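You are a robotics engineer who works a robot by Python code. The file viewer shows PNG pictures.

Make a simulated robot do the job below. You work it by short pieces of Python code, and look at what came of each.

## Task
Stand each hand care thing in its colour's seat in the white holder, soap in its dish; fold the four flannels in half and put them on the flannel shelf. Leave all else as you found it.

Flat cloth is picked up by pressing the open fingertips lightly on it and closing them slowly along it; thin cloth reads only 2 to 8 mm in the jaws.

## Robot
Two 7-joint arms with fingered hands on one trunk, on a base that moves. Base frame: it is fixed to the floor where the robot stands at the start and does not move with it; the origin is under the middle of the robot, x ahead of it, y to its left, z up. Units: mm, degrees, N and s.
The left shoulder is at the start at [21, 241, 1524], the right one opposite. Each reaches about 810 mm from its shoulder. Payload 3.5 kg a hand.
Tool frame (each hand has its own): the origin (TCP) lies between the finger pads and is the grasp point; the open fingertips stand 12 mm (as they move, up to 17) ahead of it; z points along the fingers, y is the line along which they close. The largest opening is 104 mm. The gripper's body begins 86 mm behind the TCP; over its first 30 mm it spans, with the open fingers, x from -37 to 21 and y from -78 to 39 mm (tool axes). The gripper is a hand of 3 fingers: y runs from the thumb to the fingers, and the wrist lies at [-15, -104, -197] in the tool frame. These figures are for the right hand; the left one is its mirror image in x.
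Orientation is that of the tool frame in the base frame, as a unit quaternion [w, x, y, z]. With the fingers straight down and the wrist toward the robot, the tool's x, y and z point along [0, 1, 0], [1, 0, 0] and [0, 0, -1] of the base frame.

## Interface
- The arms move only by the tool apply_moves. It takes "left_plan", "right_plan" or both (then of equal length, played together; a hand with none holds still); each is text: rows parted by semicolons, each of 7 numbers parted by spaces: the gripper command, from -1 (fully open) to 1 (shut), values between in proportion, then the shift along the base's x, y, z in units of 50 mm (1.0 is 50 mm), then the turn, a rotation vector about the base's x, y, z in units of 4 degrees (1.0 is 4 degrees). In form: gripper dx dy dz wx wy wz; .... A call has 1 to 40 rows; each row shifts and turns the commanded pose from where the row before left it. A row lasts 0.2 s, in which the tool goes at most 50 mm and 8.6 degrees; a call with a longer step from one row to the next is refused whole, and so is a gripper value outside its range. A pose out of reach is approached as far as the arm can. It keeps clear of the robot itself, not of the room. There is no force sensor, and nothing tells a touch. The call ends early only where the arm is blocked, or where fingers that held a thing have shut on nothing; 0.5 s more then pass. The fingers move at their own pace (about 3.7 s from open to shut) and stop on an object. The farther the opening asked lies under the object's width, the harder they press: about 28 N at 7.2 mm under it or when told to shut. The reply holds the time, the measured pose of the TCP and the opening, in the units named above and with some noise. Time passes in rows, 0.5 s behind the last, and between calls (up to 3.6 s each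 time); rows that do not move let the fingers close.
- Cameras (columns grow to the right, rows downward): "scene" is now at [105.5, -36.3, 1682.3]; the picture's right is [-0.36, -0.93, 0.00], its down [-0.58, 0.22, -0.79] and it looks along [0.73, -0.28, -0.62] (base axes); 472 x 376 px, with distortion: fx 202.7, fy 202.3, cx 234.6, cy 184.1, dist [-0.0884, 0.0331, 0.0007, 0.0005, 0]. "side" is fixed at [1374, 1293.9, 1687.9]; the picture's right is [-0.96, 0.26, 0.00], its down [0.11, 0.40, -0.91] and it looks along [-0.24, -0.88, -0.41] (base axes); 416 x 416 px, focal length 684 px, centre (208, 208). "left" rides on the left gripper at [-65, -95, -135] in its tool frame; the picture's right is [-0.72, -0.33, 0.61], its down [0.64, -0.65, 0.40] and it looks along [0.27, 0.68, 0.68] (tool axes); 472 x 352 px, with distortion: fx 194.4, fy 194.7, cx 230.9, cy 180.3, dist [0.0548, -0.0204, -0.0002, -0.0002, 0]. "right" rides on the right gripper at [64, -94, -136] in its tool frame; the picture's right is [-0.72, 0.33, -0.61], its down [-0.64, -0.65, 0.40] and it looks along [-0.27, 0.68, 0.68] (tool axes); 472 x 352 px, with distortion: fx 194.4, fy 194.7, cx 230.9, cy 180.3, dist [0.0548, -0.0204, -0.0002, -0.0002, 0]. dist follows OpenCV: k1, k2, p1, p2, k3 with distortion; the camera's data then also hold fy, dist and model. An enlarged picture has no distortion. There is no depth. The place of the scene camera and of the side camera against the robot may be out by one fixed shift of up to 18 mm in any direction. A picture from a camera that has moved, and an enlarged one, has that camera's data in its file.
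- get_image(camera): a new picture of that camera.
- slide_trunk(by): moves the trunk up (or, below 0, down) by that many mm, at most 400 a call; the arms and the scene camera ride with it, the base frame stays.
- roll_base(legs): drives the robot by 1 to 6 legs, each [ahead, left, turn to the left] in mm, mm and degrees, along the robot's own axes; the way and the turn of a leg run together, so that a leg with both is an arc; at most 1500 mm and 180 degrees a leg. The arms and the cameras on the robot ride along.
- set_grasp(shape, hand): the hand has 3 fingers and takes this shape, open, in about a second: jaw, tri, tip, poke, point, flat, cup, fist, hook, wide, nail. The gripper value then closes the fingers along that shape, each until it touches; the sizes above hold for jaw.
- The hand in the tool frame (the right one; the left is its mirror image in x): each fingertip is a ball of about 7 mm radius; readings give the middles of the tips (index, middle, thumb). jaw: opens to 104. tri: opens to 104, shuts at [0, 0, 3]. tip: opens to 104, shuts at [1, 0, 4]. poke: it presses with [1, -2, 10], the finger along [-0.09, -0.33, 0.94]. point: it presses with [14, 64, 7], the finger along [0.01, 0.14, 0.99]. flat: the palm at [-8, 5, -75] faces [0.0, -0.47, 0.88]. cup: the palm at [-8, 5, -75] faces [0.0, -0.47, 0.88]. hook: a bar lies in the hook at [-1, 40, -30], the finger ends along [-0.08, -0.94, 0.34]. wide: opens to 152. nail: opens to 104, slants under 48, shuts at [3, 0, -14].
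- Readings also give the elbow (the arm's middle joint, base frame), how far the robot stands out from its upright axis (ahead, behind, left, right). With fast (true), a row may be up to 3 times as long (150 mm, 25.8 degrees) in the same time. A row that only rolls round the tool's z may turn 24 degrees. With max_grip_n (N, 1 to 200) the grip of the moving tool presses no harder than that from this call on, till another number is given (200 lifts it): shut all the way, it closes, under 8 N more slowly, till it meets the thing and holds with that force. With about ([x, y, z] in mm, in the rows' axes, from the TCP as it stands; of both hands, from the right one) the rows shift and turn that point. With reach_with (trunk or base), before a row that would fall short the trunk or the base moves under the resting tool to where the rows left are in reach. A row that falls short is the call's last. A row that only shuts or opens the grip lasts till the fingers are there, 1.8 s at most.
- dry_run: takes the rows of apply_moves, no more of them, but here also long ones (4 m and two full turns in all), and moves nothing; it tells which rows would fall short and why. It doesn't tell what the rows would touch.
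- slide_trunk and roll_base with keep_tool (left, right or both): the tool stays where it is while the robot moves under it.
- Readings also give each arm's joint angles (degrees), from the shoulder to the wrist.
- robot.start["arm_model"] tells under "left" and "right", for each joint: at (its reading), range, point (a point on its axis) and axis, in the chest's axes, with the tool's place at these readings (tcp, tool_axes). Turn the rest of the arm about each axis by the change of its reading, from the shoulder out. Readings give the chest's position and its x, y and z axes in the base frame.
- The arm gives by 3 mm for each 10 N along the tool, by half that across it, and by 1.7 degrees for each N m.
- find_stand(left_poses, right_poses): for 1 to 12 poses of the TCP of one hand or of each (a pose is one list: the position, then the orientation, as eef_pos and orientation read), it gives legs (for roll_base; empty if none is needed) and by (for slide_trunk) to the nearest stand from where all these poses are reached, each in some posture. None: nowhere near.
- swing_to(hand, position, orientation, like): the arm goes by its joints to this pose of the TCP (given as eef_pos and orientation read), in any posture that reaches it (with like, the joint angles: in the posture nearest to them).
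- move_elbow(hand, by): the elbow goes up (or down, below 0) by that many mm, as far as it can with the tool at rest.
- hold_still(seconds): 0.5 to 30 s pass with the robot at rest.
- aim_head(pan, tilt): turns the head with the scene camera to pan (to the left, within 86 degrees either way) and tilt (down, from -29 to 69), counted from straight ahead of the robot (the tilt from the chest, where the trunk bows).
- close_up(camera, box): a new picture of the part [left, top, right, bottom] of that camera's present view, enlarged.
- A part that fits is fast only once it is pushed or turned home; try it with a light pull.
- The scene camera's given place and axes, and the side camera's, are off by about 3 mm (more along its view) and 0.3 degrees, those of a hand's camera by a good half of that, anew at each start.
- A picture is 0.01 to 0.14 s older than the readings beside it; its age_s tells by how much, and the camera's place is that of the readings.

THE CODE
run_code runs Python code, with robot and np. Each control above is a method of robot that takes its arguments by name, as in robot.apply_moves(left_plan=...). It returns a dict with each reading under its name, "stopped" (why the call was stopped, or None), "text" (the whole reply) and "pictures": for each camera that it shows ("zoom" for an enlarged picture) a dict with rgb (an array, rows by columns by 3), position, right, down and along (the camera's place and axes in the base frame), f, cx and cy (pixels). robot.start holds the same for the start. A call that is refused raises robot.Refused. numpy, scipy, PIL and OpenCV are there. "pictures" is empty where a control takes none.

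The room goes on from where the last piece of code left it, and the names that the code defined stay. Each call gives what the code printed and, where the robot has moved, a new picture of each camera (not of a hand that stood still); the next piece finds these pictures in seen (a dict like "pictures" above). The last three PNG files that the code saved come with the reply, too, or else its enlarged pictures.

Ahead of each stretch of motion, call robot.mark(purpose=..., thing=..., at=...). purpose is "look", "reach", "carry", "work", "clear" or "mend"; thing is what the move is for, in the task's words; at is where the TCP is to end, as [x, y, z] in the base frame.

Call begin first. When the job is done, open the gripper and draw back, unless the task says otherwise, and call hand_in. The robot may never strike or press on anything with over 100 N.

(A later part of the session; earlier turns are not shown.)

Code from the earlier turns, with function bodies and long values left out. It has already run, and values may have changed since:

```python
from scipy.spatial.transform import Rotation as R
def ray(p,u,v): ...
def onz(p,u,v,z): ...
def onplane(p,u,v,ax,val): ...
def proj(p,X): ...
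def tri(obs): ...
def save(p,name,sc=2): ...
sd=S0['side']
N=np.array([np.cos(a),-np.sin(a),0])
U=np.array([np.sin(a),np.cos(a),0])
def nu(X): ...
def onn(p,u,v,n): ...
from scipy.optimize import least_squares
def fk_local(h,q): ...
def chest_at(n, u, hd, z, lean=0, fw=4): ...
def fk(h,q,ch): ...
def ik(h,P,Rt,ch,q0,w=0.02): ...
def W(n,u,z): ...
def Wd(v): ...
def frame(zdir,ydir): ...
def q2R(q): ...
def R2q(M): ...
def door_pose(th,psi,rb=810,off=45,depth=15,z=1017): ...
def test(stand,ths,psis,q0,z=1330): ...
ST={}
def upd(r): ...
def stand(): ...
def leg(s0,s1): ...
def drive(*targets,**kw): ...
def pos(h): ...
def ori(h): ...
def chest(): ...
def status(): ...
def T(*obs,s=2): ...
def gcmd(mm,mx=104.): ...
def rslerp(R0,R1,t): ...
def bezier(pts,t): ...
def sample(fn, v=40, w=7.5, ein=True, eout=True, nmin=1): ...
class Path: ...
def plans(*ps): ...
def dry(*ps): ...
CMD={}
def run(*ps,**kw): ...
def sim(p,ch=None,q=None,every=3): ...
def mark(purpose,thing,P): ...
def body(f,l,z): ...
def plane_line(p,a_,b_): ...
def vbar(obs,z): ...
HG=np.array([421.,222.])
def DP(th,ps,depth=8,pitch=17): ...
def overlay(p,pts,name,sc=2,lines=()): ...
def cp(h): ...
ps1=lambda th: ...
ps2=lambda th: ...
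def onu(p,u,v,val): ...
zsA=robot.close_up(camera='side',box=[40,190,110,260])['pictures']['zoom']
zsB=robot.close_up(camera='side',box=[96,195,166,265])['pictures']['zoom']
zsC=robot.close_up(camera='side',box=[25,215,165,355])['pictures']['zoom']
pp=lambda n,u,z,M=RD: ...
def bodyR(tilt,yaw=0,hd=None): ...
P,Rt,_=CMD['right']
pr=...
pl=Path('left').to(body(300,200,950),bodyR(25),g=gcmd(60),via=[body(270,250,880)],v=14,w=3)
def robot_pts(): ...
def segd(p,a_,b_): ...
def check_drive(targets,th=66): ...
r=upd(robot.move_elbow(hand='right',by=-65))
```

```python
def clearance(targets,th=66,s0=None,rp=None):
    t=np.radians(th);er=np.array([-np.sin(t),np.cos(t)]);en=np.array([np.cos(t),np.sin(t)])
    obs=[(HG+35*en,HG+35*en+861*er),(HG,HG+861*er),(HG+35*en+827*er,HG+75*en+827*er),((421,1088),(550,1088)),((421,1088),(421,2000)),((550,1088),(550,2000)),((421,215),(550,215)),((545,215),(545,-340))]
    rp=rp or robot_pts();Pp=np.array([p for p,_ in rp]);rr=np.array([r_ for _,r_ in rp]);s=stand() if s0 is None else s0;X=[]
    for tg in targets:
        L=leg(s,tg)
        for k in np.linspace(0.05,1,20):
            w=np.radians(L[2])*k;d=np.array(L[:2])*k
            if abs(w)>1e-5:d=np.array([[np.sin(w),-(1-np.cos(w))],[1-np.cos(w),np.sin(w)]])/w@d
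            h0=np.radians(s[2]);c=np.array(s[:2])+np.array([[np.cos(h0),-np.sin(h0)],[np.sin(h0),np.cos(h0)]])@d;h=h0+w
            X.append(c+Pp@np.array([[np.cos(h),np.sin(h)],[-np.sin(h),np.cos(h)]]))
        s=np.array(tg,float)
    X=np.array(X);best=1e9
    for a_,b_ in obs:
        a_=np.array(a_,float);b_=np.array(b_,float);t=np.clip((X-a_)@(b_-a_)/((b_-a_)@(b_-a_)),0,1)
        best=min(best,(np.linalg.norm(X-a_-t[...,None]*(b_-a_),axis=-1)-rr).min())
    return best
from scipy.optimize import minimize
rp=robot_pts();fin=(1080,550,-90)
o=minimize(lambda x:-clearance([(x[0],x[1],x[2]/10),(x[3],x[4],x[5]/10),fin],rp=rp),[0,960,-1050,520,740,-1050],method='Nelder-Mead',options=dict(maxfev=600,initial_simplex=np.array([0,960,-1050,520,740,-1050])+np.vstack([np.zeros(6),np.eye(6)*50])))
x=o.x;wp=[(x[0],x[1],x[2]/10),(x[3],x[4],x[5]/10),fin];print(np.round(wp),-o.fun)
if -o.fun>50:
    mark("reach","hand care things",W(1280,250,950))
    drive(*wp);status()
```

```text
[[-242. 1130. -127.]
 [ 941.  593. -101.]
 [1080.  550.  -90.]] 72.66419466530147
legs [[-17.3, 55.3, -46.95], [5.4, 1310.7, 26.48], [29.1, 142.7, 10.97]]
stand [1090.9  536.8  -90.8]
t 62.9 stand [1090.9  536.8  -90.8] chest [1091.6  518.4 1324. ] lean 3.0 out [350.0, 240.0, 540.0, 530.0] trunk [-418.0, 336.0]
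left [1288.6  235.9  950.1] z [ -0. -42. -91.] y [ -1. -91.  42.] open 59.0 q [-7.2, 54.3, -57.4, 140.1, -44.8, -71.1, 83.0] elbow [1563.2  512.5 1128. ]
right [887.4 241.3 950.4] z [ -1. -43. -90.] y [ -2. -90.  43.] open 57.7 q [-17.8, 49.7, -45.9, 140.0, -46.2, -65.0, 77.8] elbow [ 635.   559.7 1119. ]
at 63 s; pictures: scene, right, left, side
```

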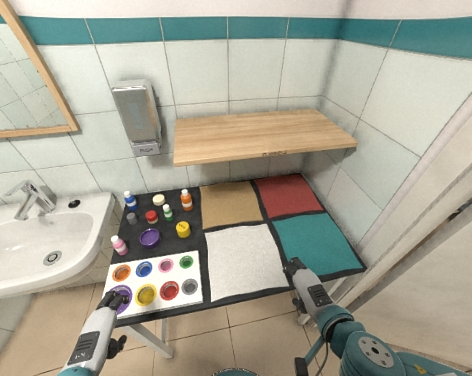

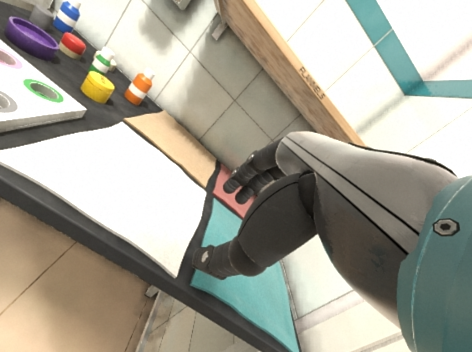

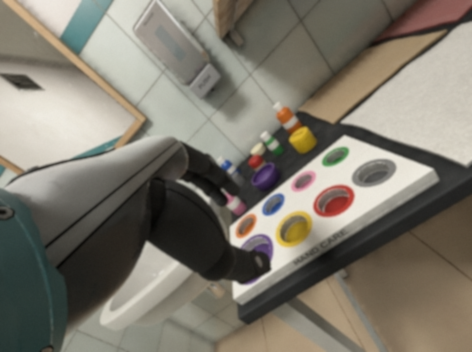

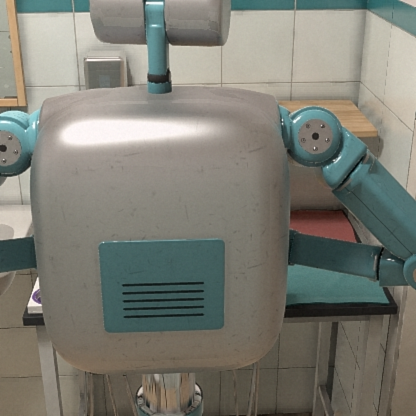

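```python
V0=dict(seen)
def zoom(cam,box,name=None,sc=2):
    z=robot.close_up(camera=cam,box=[int(b) for b in box])['pictures']['zoom']
    if name: save(z,name,sc)
    return z
s_it=zoom('scene',[100,178,204,262],'a.png',3)
s_ho=zoom('scene',[100,240,208,326],'b.png',3)
l_ho=zoom('left',[225,125,445,305],'c.png',3)
l_it=zoom('left',[205,95,335,220])
r_it=zoom('right',[0,0,160,120])
```

```text
at 63 s; pictures: a.png, b.png, c.png
```

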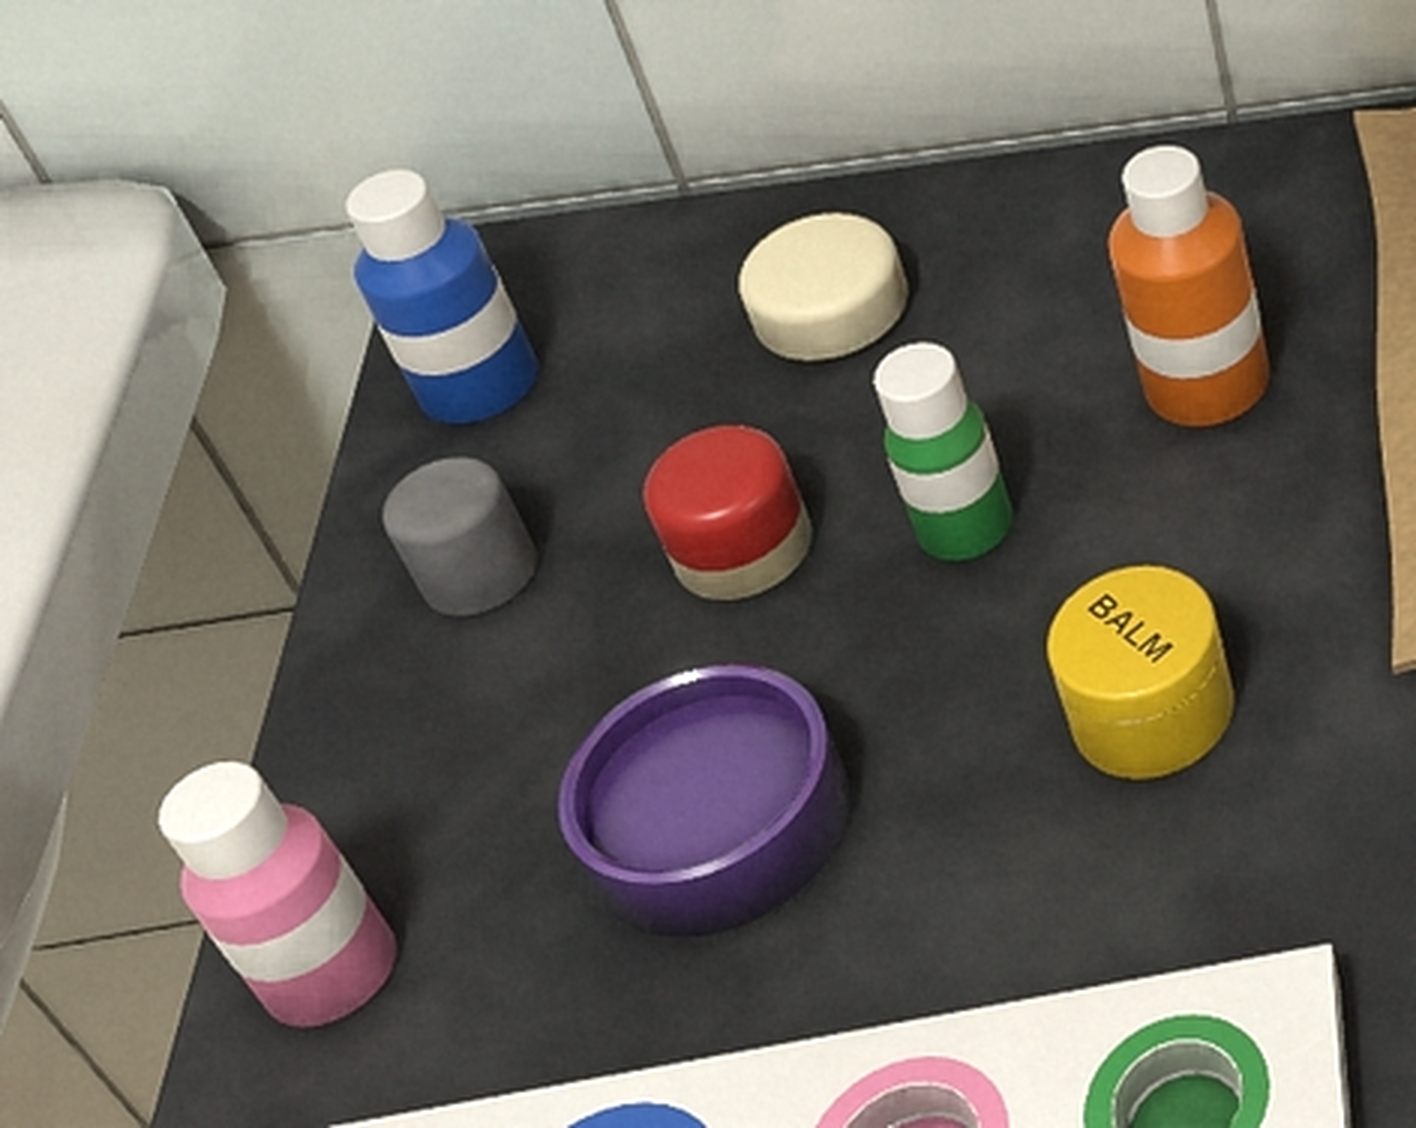

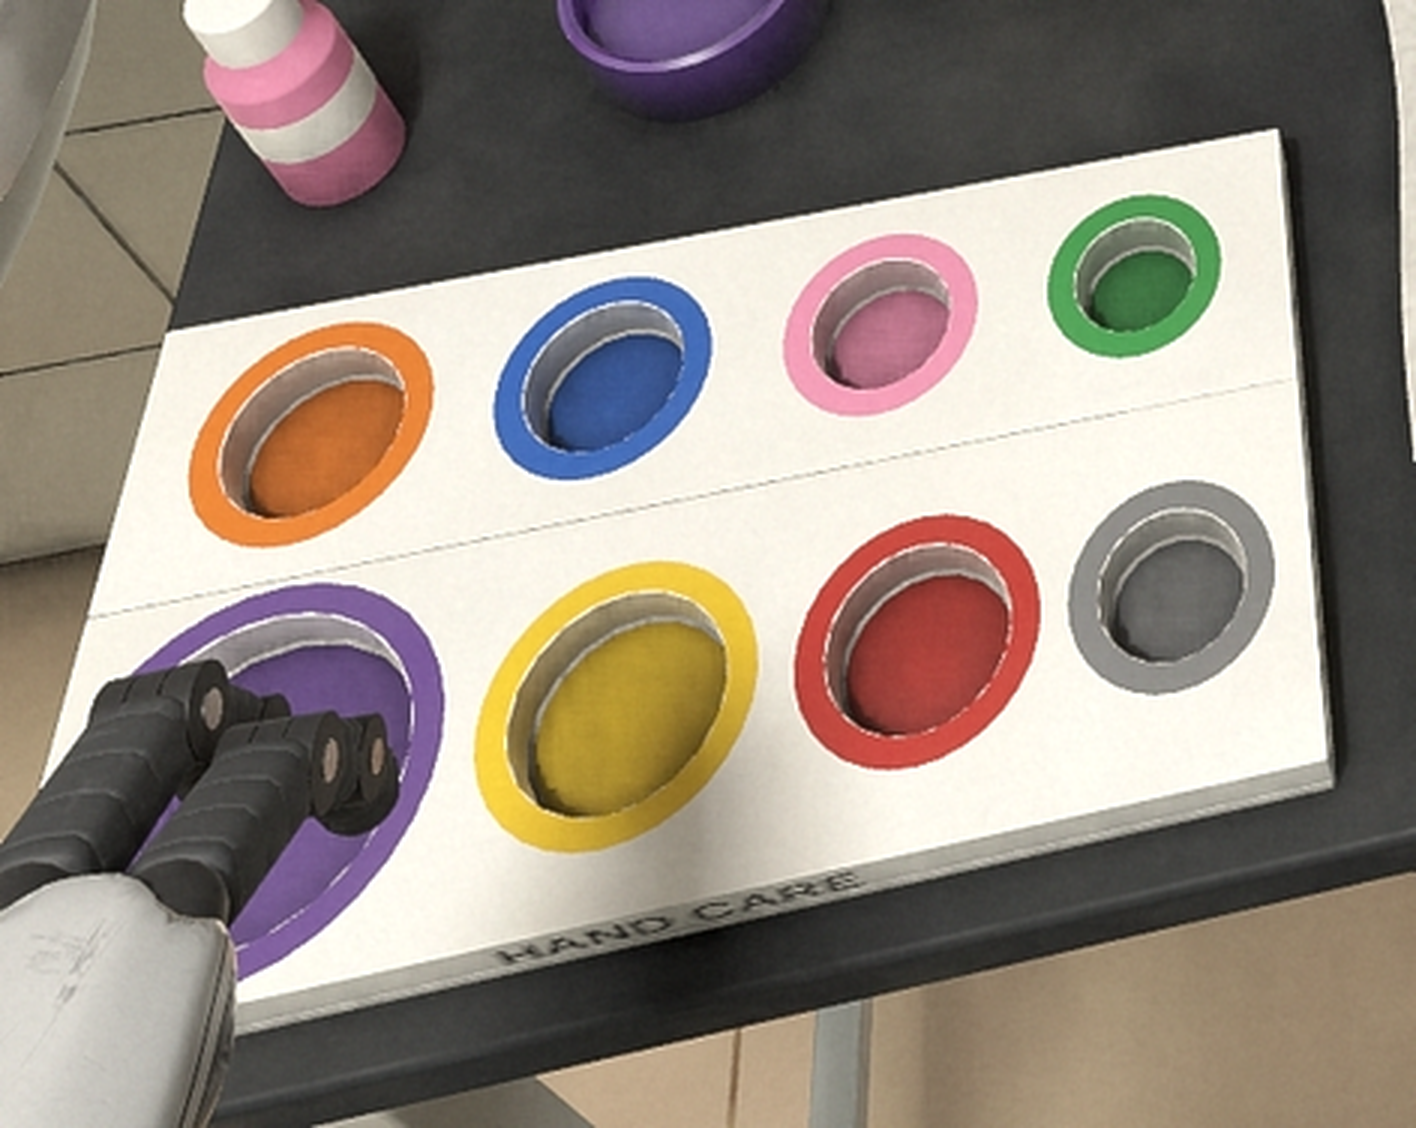

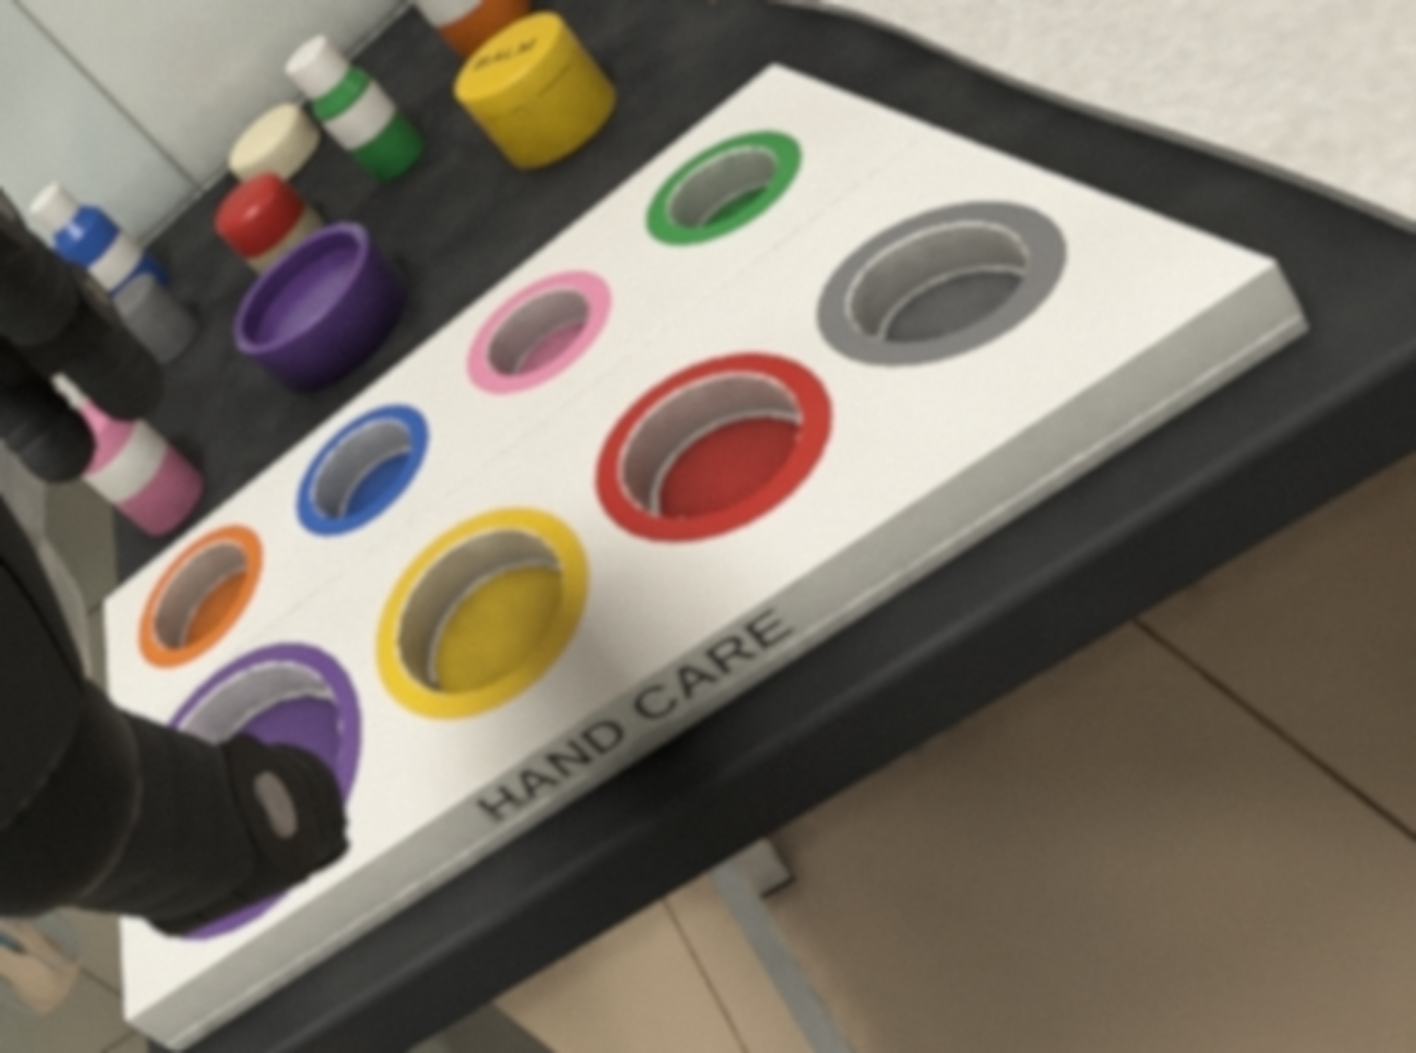

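```python
save(l_it,'a.png',3);save(r_it,'b.png',3)
r_sh=zoom('right',[150,0,390,180],'c.png',2)
```

```text
at 63 s; pictures: a.png, b.png, c.png
```

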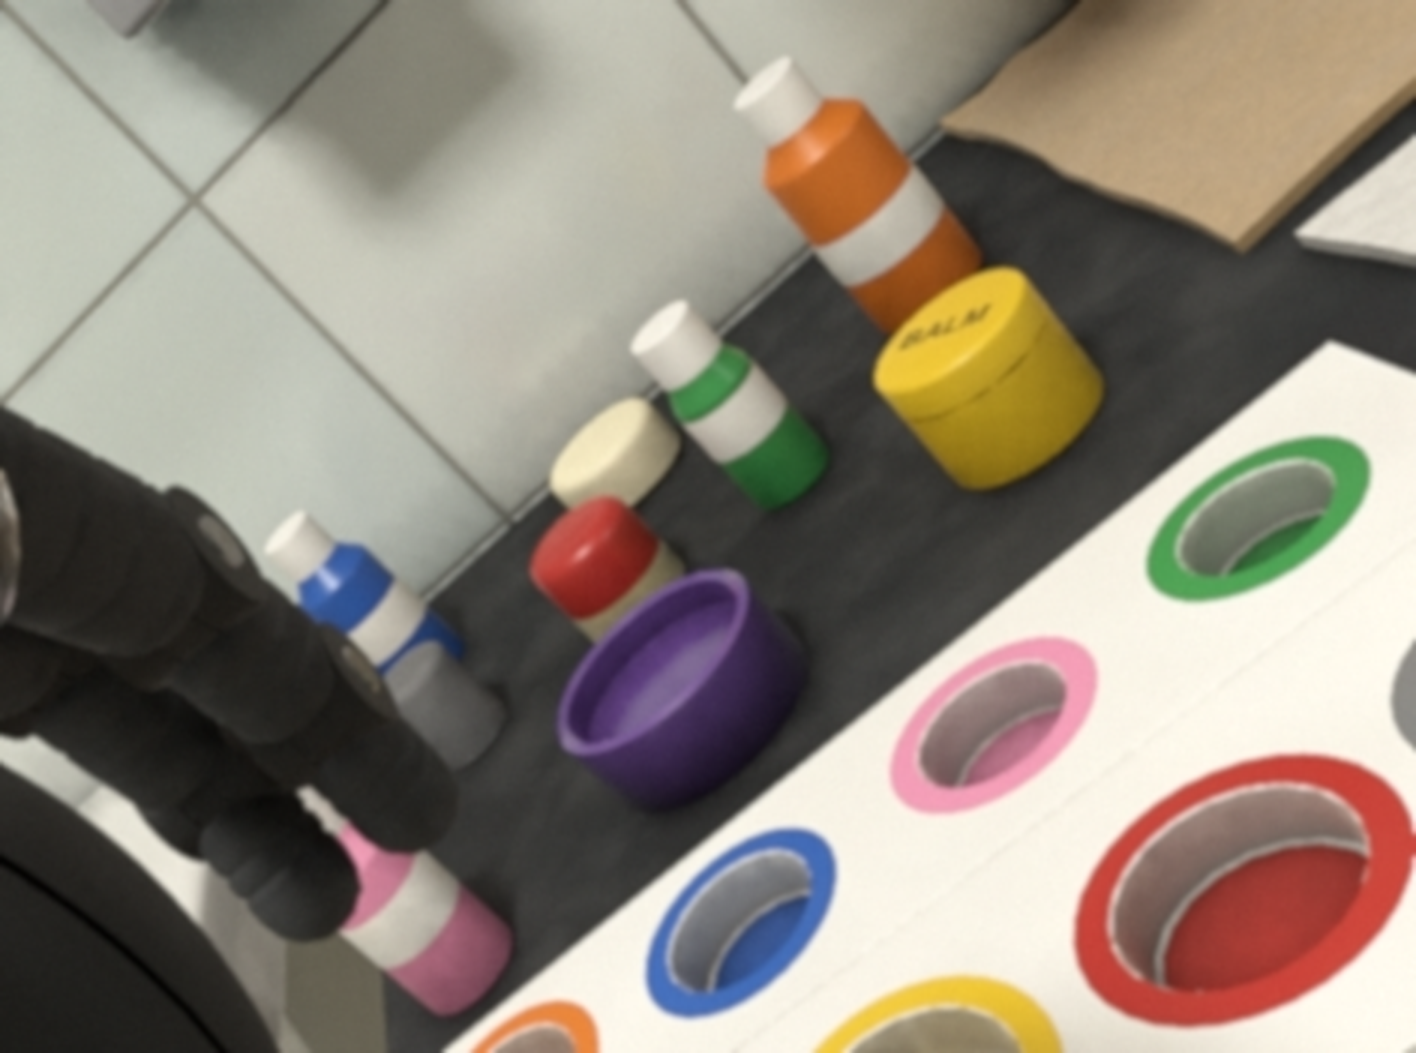

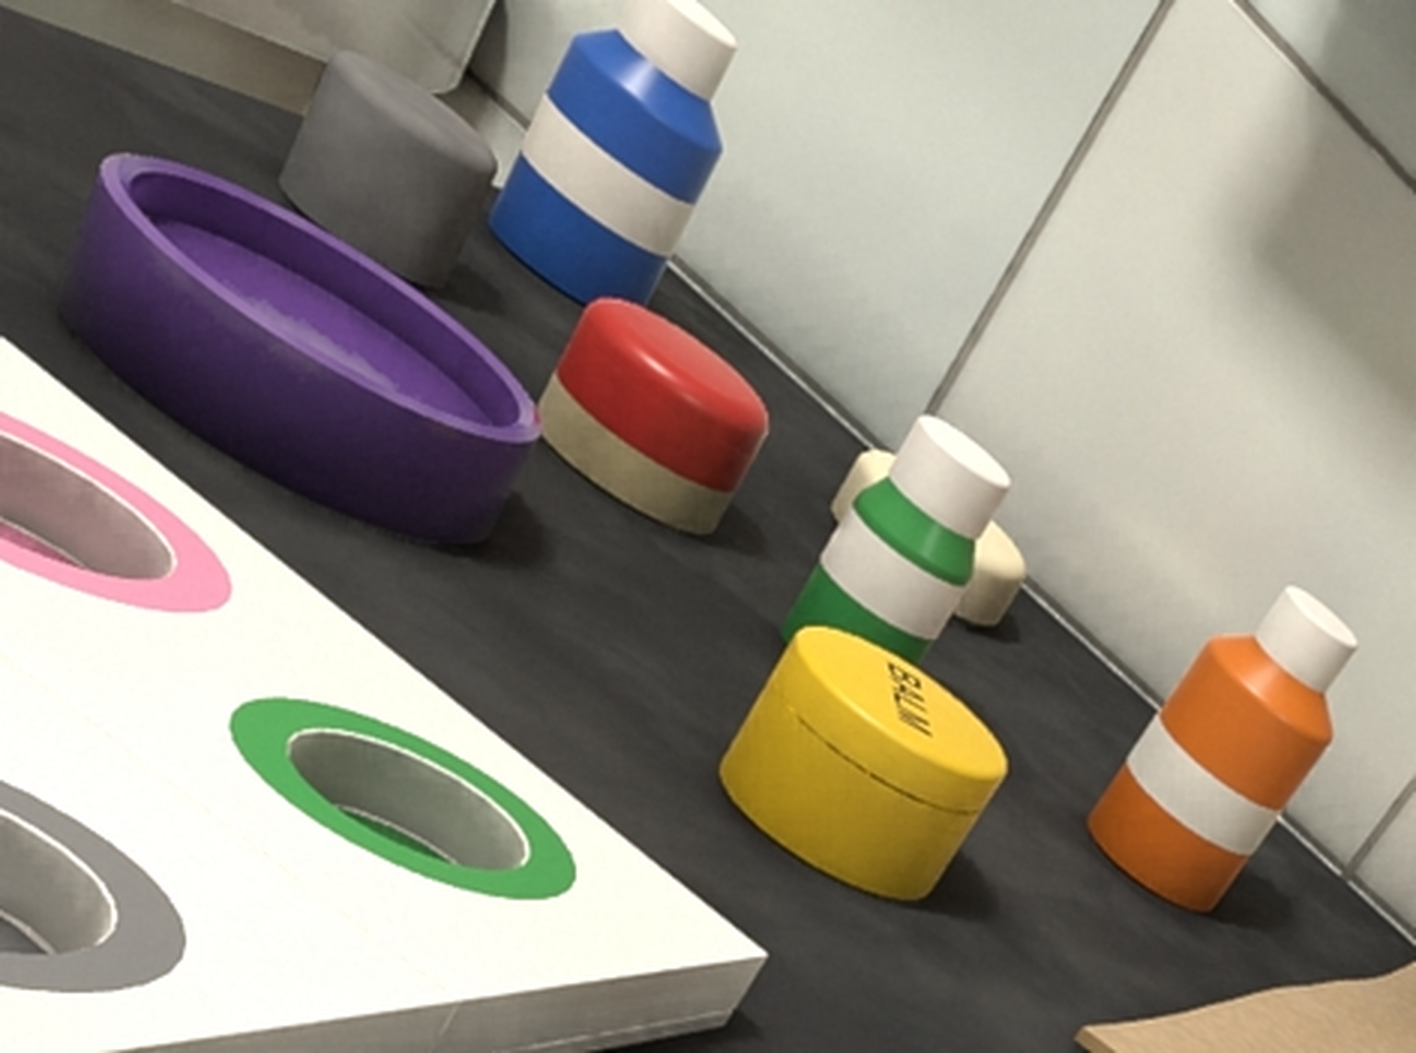

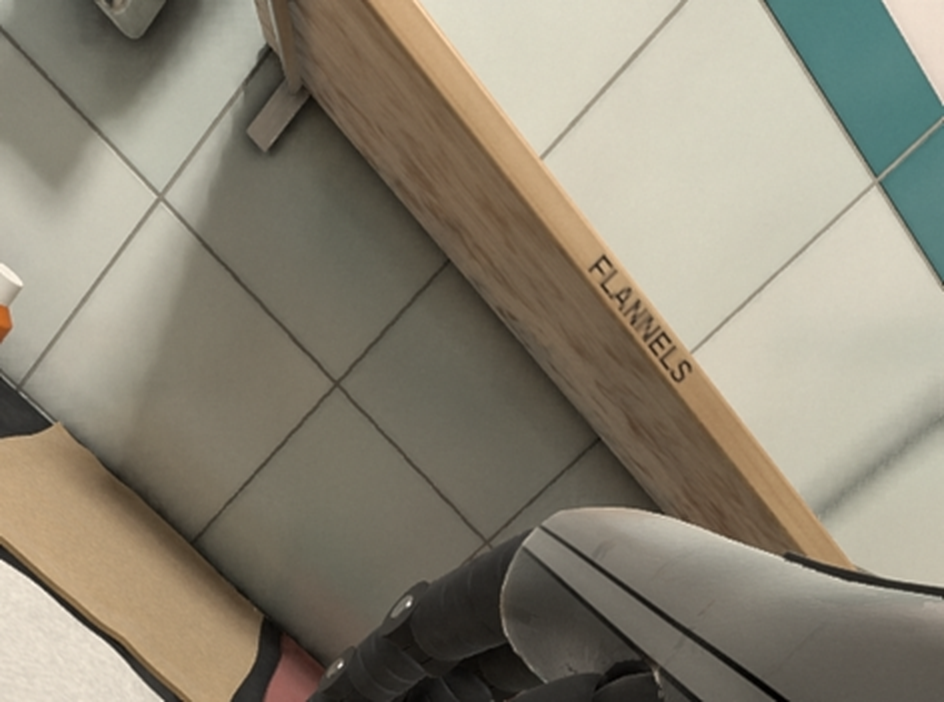

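```python
from scipy.ndimage import map_coordinates, gaussian_filter
def projn(p,X):
    X=np.atleast_2d(np.array(X,float))-np.array(p['position']);d=X@np.array(p['along'])
    x=X@np.array(p['right'])/d;y=X@np.array(p['down'])/d
    if p.get('dist') is not None:
        k1,k2,p1,p2,k3=p['dist'];r2=x*x+y*y;f=1+k1*r2+k2*r2*r2+k3*r2**3
        x,y=x*f+2*p1*x*y+p2*(r2+2*x*x),y*f+p1*(r2+2*y*y)+2*p2*x*y
    return np.c_[p['cx']+p['f']*x,p['cy']+p.get('fy',p['f'])*y]
print({k:v for k,v in s_ho.items() if k!='rgb'})
def samp(p,X):
    uv=projn(p,X)-0.5;im=np.array(p['rgb'],float)
    return np.stack([map_coordinates(im[...,c],[uv[:,1],uv[:,0]],order=1,cval=np.nan) for c in range(3)],-1)
def circfit(xy):
    keep=np.ones(len(xy),bool)
    for it in range(6):
        A=np.c_[2*xy[keep],np.ones(keep.sum())];s=np.linalg.lstsq(A,(xy[keep]**2).sum(1),rcond=None)[0];c=s[:2];r_=np.sqrt(s[2]+c@c)
        e=np.linalg.norm(xy-c,axis=1)-r_;keep=np.abs(e)<max(0.35,2*np.median(np.abs(e)))
    return c,r_,keep,e
def fit_ring(p,c,r0,z,span=5,its=3):
    c=np.array(c,float)
    for it in range(its):
        pts=[];rs=np.arange(r0-span,r0+span,0.1)
        for t in np.linspace(0,2*np.pi,90,endpoint=False):
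            d=np.array([np.cos(t),np.sin(t)]);xy=c+rs[:,None]*d
            v=samp(p,xy[:,:1]*N+xy[:,1:]*U+[0,0,z])
            if np.isnan(v).any():continue
            v=v.min(1);hi=np.median(v[-12:]);lo=v.min()
            if hi<150 or hi-lo<45:continue
            idx=np.where(v<(hi+lo)/2)[0][-1]
            if idx>len(rs)-8:continue
            pts.append(xy[idx]+d*.05)
        if len(pts)<20:return None
        c,r0,keep,e=circfit(np.array(pts));span=3.5
    return c,r0,int(keep.sum()),float(np.std(e[keep]))
seat_px={'s':dict(orange=(312,434),blue=(603,378),pink=(880,325),green=(1134,276),purple=(262,790),yellow=(617,707),red=(918,642),grey=(1172,587)),
 'l':dict(orange=(201,596),blue=(362,470),pink=(540,332),green=(724,188),purple=(240,790),yellow=(483,613),red=(714,447),grey=(942,283))}
r_guess=dict(orange=28,blue=26,pink=24,green=22,purple=44,yellow=31,red=28,grey=24)
RINGS={}
for key,p in(('s',s_ho),('l',l_ho)):
    for k,(u,v) in seat_px[key].items():
        f=fit_ring(p,nu(onz(p,u/3,v/3,838))[:2],r_guess[k],838,span=8);RINGS[key,k]=f;print(key,k,f)
for k,c in {'orange':(1367,56),'blue':(1295,57),'pink':(1224,57),'green':(1156,57),'purple':(1366,141),'yellow':(1283,141),'red':(1212,141),'grey':(1151,142)}.items():
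    f=fit_ring(zsC,c,r_guess[k],840,span=8);RINGS['d',k]=f;print('d',k,f)
```

```text
{'position': array([1131.2,  180.6, 1474.6]), 'right': array([-0.9,  0.4, -0. ]), 'down': array([ 0.3,  0.6, -0.7]), 'along': array([-0.3, -0.7, -0.7]), 'f': 810.9, 'cx': 575.0, 'cy': -225.8, 'age_s': 0.023}
s orange (array([1368.7,   58.3]), np.float64(29.1073152043157), 90, 0.10345128931420752)
s blue (array([1296.6,   59.4]), np.float64(27.078073698219885), 90, 0.09786610068779653)
s pink (array([1225.6,   60.5]), np.float64(25.114208333012535), 90, 0.09329102053359756)
s green (array([1158.6,   61.5]), np.float64(23.156648055450308), 90, 0.09565081237823939)
s purple (array([1367.9,  141.7]), np.float64(43.749567516149845), 55, 0.09775550212136536)
s yellow (array([1284. ,  143.1]), np.float64(32.10668258868011), 82, 0.09266529084663208)
s red (array([1213.9,  144. ]), np.float64(29.104603164109154), 90, 0.0952692329545745)
s grey (array([1152.8,  144.9]), np.float64(25.181441002576342), 90, 0.08826911696506055)
l orange (array([1358.4,   84. ]), np.float64(26.19324652965765), 90, 0.08736119816276645)
l blue (array([1292.5,   84.9]), np.float64(24.261979025826154), 90, 0.1011746874852025)
l pink (array([1227.5,   85.8]), np.float64(22.615178073661138), 90, 0.10568527179028525)
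l green (array([1166.3,   86.5]), np.float64(20.811255233458468), 90, 0.09397145145356596)
l purple (array([1357.2,  160.7]), np.float64(39.671486220736874), 54, 0.10290295018907213)
l yellow (array([1280.6,  161.6]), np.float64(29.021175975656053), 79, 0.06711980621392974)
l red (array([1216.5,  162.3]), np.float64(26.288914070296677), 90, 0.09075027695243107)
l grey (array([1160.7,  162.9]), np.float64(22.8953482787307), 90, 0.07112693192754789)
d orange (array([1367. ,   57.3]), np.float64(29.094112532025324), 89, 0.14282047495267453)
d blue (array([1294.8,   57.6]), np.float64(27.040852075482054), 87, 0.16728508066306638)
d pink (array([1223.5,   57.8]), np.float64(25.18406994086377), 89, 0.1345990144347388)
d green (array([1156.1,   58.1]), np.float64(23.222180910029063), 87, 0.13247043489050583)
d purple (array([1365.7,  141.8]), np.float64(43.903206270347646), 79, 0.15700442171486895)
d yellow (array([1281.7,  142.1]), np.float64(32.074249415918125), 90, 0.12061944235725872)
d red (array([1211.4,  142.4]), np.float64(29.105622087104514), 88, 0.13900161402792266)
d grey (array([1150. ,  142.7]), np.float64(25.273834156083762), 90, 0.1404632414230932)
at 63 s; pictures: none, as the robot has not moved
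```

```python
r_ho=zoom('right',[0,40,130,170],'a.png',3)
print(nu(l_ho['position']),nu(r_it['position']),nu(s_ho['position']))
OBS=[]
def ob(name,cam,p,u,v,s=3,sig=1.0): OBS.append((name,cam,p,np.array([u/s,v/s]),sig))
for (key,k),f in RINGS.items():
    p,cam,z={'s':(s_ho,'scene',838),'l':(l_ho,'left',838),'d':(zsC,'side',840)}[key]
    uv=proj(p,W(*f[0],z));ob('seat_'+k,cam,p,uv[0],uv[1],1,0.3)
for k,c in(('green',(403,797)),):
    f=fit_ring(r_it,nu(onz(r_it,c[0]/3,c[1]/3,815))[:2],23,815,span=8);print(f);uv=proj(r_it,W(*f[0],815));ob('seat_'+k,'right',r_it,uv[0],uv[1],1,0.4)
ob('hBR','scene',s_ho,1278,128);ob('hBR','left',l_ho,776,64);ob('hBR','right',r_it,767,955);ob('hBR','side',zsC,1188,462)
ob('hFR','scene',s_ho,1328,760);ob('hFR','left',l_ho,1272,259);ob('hFR','side',zsC,1180,780)
ob('hFRb','scene',s_ho,1333,787);ob('hFRb','left',l_ho,1308,328);ob('hFRb','side',zsC,1182,841)
ob('hBL','scene',s_ho,166,331);ob('hBL','left',l_ho,104,601);ob('hBL','side',zsC,134,492)
ob('hFL','left',l_ho,126,1016);ob('hFL','side',zsC,23,815)
ob('orange','scene',s_it,1161,170);ob('orange','left',l_it,762,83);ob('orange','right',r_it,1321,616);ob('orange','side',zsB,628,86,2)
ob('green','scene',s_it,915,372);ob('green','left',l_it,659,328);ob('green','right',r_it,965,451);ob('green','side',zsB,290,273,2)
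ob('blue','scene',s_it,386,197);ob('blue','left',l_it,285,534);ob('blue','side',zsA,299,125,2)
ob('pink','scene',s_it,210,802);ob('pink','side',zsA,144,556,2)
ob('yellow','scene',s_it,1131,629);ob('yellow','left',l_it,948,331);ob('yellow','right',r_it,899,703);ob('yellow','side',zsB,530,561,2)
ob('dish','scene',s_it,696,772);ob('dish','left',l_it,653,662);ob('dish','right',r_it,322,297,sig=2);ob('dish','side',zsA,642,711,2)
ob('red','scene',s_it,714,471,sig=2);ob('red','left',l_it,577,536,sig=2);ob('red','right',r_it,682,358,sig=2);ob('red','side',zsA,672,474,2,sig=2)
ob('grey','scene',s_it,441,499,sig=2);ob('grey','right',r_it,415,108,sig=2);ob('grey','side',zsA,329,467,2,sig=2)
ob('soap','scene',s_it,818,264,sig=2);ob('soap','left',l_it,603,443,sig=2);ob('soap','side',zsB,133,278,2,sig=2)
ob('tanFL','scene',s_it,1394,668);ob('tanFL','left',l_it,1239,242);ob('tanFL','right',r_it,1081,1029)
ob('tanBL','scene',s_it,1354,111);ob('tanBL','left',l_it,944,122)
def corr(p,c):
    # c: shift (camera axes of the mount) + rotvec in camera axes (deg)
    M=np.array([p['right'],p['down'],p['along']],float).T;u_,_,v_=np.linalg.svd(M);M=u_@v_
    q=dict(p);M2=M@R.from_rotvec(np.radians(c[3:6])).as_matrix()
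    q['position']=np.array(p['position'])+M@c[:3];q['right'],q['down'],q['along']=M2.T;return q
PRI={'scene':(9,.3),'left':(1.8,.2),'right':(1.8,.2),'side':(20,.6)}
def bundle(OBS,verbose=True):
    names=sorted({o[0] for o in OBS});cams=list(PRI)
    X0=[tri([(o[2],*o[3]) for o in OBS if o[0]==n_])[0] for n_ in names]
    def f(x):
        C=x[:24].reshape(4,6);X=x[24:].reshape(-1,3);r_=[]
        for n_,cam,p,uv,sig in OBS: r_+=list((projn(corr(p,C[cams.index(cam)]),X[names.index(n_)])[0]-uv)/sig)
        for i,cam in enumerate(cams): r_+=list(C[i,:3]/PRI[cam][0])+list(C[i,3:]/PRI[cam][1])
        sz=np.array([X[i,2] for i,n_ in enumerate(names) if n_.startswith('seat_') or n_ in('hBR','hFR','hBL','hFL')]);r_+=list((sz-sz.mean())/.4)
        return np.array(r_)
    s=least_squares(f,np.r_[np.zeros(24),np.ravel(X0)],loss='soft_l1')
    C=dict(zip(cams,s.x[:24].reshape(4,6)));X=dict(zip(names,s.x[24:].reshape(-1,3)));e=f(s.x)[:2*len(OBS)].reshape(-1,2)
    if verbose:
        for c_ in C: print(c_,np.round(C[c_],2).tolist())
        for n_ in names: print(n_,nu(X[n_]),[(o[1][:2],round(float(np.linalg.norm(e[i])*o[4]),1)) for i,o in enumerate(OBS) if o[0]==n_])
    return C,X
CAL,XP=bundle(OBS)
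```

```text
[1227.3  379.7 1032.7] [ 953.6  383.  1032.1] [1070.4  408.1 1474.6]
(array([1166.6,   38.1]), np.float64(24.431354493926584), 90, 0.08577506129225546)
scene [0.48, 2.8, 6.85, 0.11, -0.07, -0.24]
left [-1.74, -2.53, 0.51, 0.04, -0.03, -0.06]
right [-1.16, 2.23, -0.6, -0.11, 0.01, -0.14]
side [3.0, 5.82, -7.09, -0.31, -0.11, 0.19]
blue [1384.  -268.3  888. ] [('sc', 0.4), ('le', 0.5), ('si', 0.1)]
dish [1287.6  -70.3  828.9] [('sc', 1.0), ('le', 0.8), ('ri', 2.2), ('si', 0.2)]
green [1220.9 -172.   872.6] [('sc', 0.5), ('le', 0.6), ('ri', 0.3), ('si', 0.3)]
grey [1370.7 -184.   836.6] [('sc', 0.6), ('ri', 0.3), ('si', 0.2)]
hBL [1417.9   11.2  818.4] [('sc', 0.1), ('le', 0.1), ('si', 0.4)]
hBR [1116.3   14.8  818.4] [('sc', 0.4), ('le', 0.3), ('ri', 0.3), ('si', 0.3)]
hFL [1419.1  180.8  818.4] [('le', 0.3), ('si', 0.5)]
hFR [1117.9  184.2  818.5] [('sc', 0.6), ('le', 0.6), ('si', 0.4)]
hFRb [1118.4  184.3  799.1] [('sc', 0.3), ('le', 0.3), ('si', 0.8)]
orange [1141.9 -218.7  897.4] [('sc', 0.2), ('le', 0.5), ('ri', 0.1), ('si', 0.1)]
pink [1389.7  -47.9  882.8] [('sc', 0.1), ('si', 0.0)]
red [1289.8 -176.6  836. ] [('sc', 0.8), ('le', 0.5), ('ri', 0.8), ('si', 0.5)]
seat_blue [1299.6   49.4  818.5] [('sc', 0.0), ('le', 0.1), ('si', 0.1)]
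seat_green [1158.8   50.7  818.5] [('sc', 0.1), ('le', 0.0), ('si', 0.1), ('ri', 0.2)]
seat_grey [1152.6  135.9  818.4] [('sc', 0.1), ('le', 0.1), ('si', 0.1)]
seat_orange [1373.    48.6  818.6] [('sc', 0.1), ('le', 0.2), ('si', 0.1)]
seat_pink [1227.2   50.1  818.5] [('sc', 0.0), ('le', 0.1), ('si', 0.0)]
seat_purple [1371.8  133.7  818.5] [('sc', 0.0), ('le', 0.1), ('si', 0.1)]
seat_red [1215.   135.3  818.5] [('sc', 0.0), ('le', 0.1), ('si', 0.1)]
seat_yellow [1286.4  134.7  818.5] [('sc', 0.0), ('le', 0.1), ('si', 0.1)]
soap [1268.2 -278.2  822.4] [('sc', 0.2), ('le', 1.2), ('si', 0.5)]
tanBL [1081.1 -334.8  806.4] [('sc', 0.5), ('le', 0.5)]
tanFL [1091.1  -83.7  802.8] [('sc', 0.2), ('le', 0.0), ('ri', 0.1)]
yellow [1164.   -86.3  839.1] [('sc', 0.6), ('le', 0.1), ('ri', 1.7), ('si', 0.3)]
at 63 s; pictures: a.png
```

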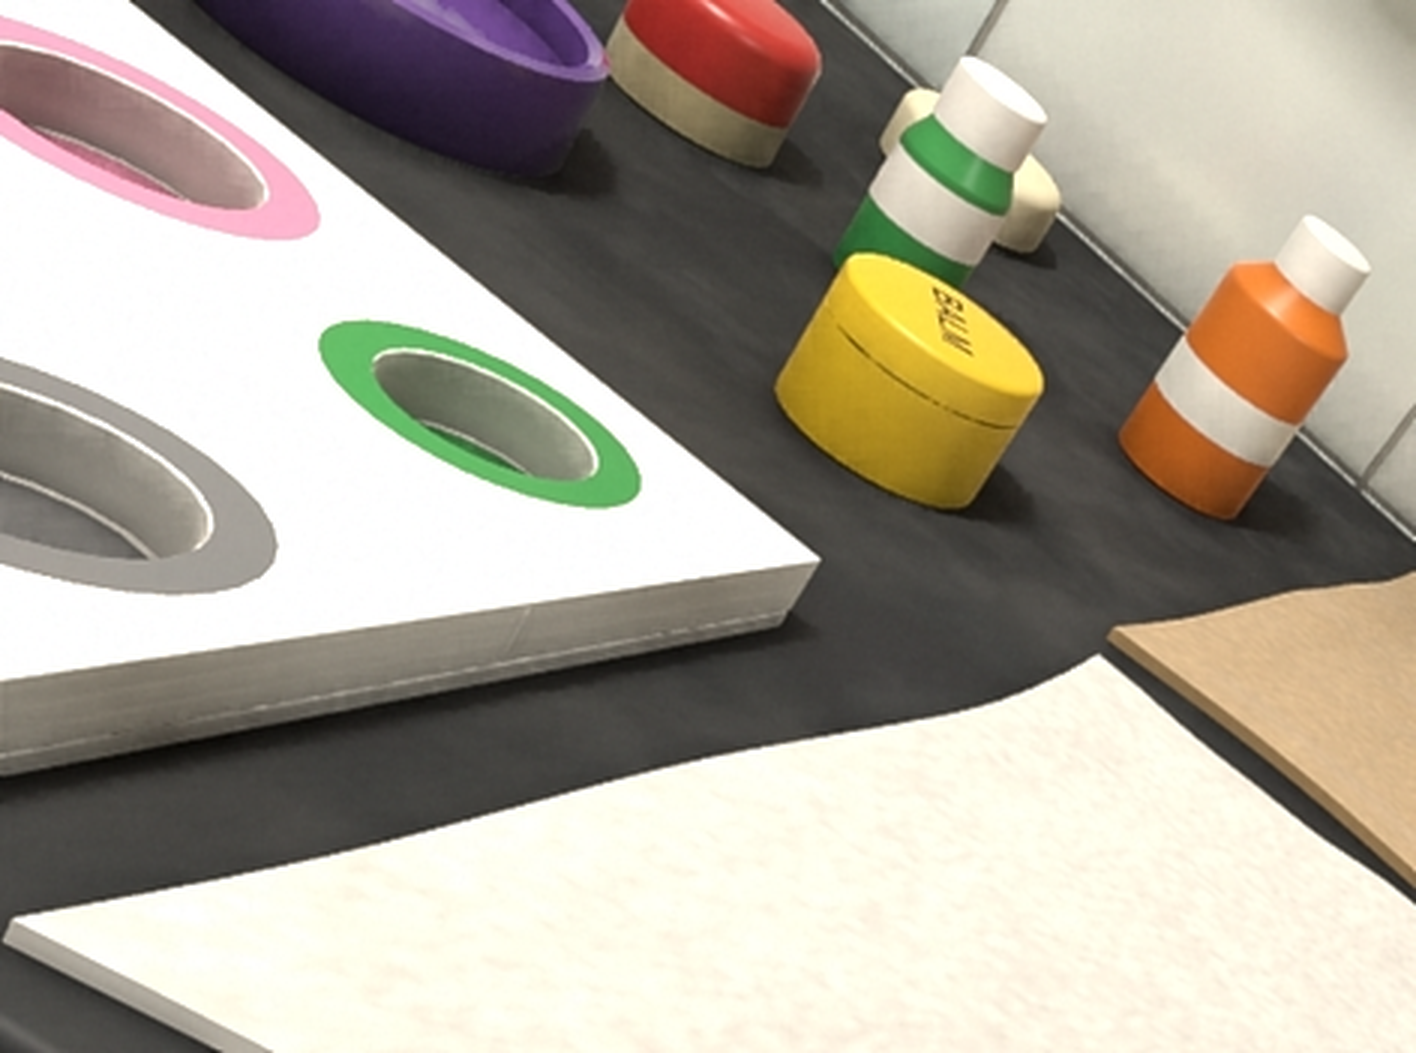

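```python
def C(p,cam): return corr(p,CAL[cam])
def circ(c,r_,z,n=60): return [W(c[0]+r_*np.cos(t),c[1]+r_*np.sin(t),z) for t in np.linspace(0,2*np.pi,n)]
TZ=799.3;HZ=818.5
OBJ={k:nu(XP[k]) for k in ['blue','dish','green','grey','orange','pink','red','soap','yellow']}
SEAT={k[5:]:nu(XP[k]) for k in XP if k.startswith('seat_')}
RAD=dict(orange=21,blue=19,pink=17,green=15,dish=36,yellow=24,red=21,grey=17,soap=25)
BODY=dict(orange=66,blue=57,pink=52,green=45,dish=29.5,yellow=39,red=33,grey=34,soap=20)
L=[]
for k in OBJ: L+=[circ(OBJ[k],RAD[k],TZ),circ(OBJ[k],RAD[k],TZ+BODY[k])]
overlay(C(s_it,'scene'),[],'a.png',3,L)
L2=[]
for k in SEAT:
    r_=RAD['dish' if k=='purple' else k]+1.5;L2+=[circ(SEAT[k],r_,HZ),circ(SEAT[k],r_,HZ-16)]
overlay(C(s_ho,'scene'),[],'b.png',3,L2)
overlay(C(zsC,'side'),[],'c.png',3,L+L2)
s0=C(V0['scene'],'scene');sdc=C(sd,'side')
print('shelf FL',T((s0,173.7,163.5),(sdc,439/3,407/3),s=1),'FR',T((s0,357.5,142),(sdc,1131/3,395/3),s=1),'BL',T((s0,176,119.5),(sdc,446/3,310/3),s=1),'BR',T((s0,319,110),(sdc,1050/3,301/3),s=1))
print('disp',T((s0,134,156),(sdc,278/3,432/3),s=1),T((s0,160,153),(sdc,375/3,429/3),s=1))
print('table',[nu(onz(sdc,u/3,v/3,TZ)) for u,v in [(72,952),(1190,914),(1043,628),(172,655)]])
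mark("reach","soap dish",pos('left')-[0,0,80])
r=upd(robot.slide_trunk(by=-80));status()
```

```text
shelf FL (array([1135.2,  -59.1, 1148.1]), array([0., 0.])) FR (array([ 554.3,  -66.5, 1142.6]), array([0.3, 0.3])) BL (array([1132.9, -350.9, 1146.9]), array([2.1, 2.1])) BR (array([ 566.5, -298.5, 1159.2]), array([0.1, 0.1]))
disp (array([1293.9, -259.9, 1062.6]), array([2.9, 2.9])) (array([1203.6, -265.4, 1059.9]), array([0.9, 0.9]))
table [array([1426.6,  197.6,  799.3]), array([549.9, 201.5, 799.3]), array([ 532.6, -342.8,  799.3]), array([1424.5, -338.4,  799.3])]
t 64.4 stand [1091.2  536.8  -90.8] chest [1092.1  501.6 1244. ] lean 5.7 out [350.0, 240.0, 460.0, 420.0] trunk [-338.0, 416.0]
left [1289.4  236.   870.5] z [ -0. -42. -91.] y [ -1. -91.  42.] open 59.0 q [-34.6, 32.5, -25.1, 141.5, -43.2, -48.9, 58.6] elbow [1485.4  626.  1026. ]
right [887.8 241.5 870.9] z [ -1. -43. -90.] y [ -2. -90.  43.] open 57.7 q [-39.4, 23.9, -18.8, 141.4, -40.2, -41.5, 49.9] elbow [ 739.8  664.3 1025. ]
at 64 s; pictures: scene, right, left, side, a.png, b.png, c.png
```

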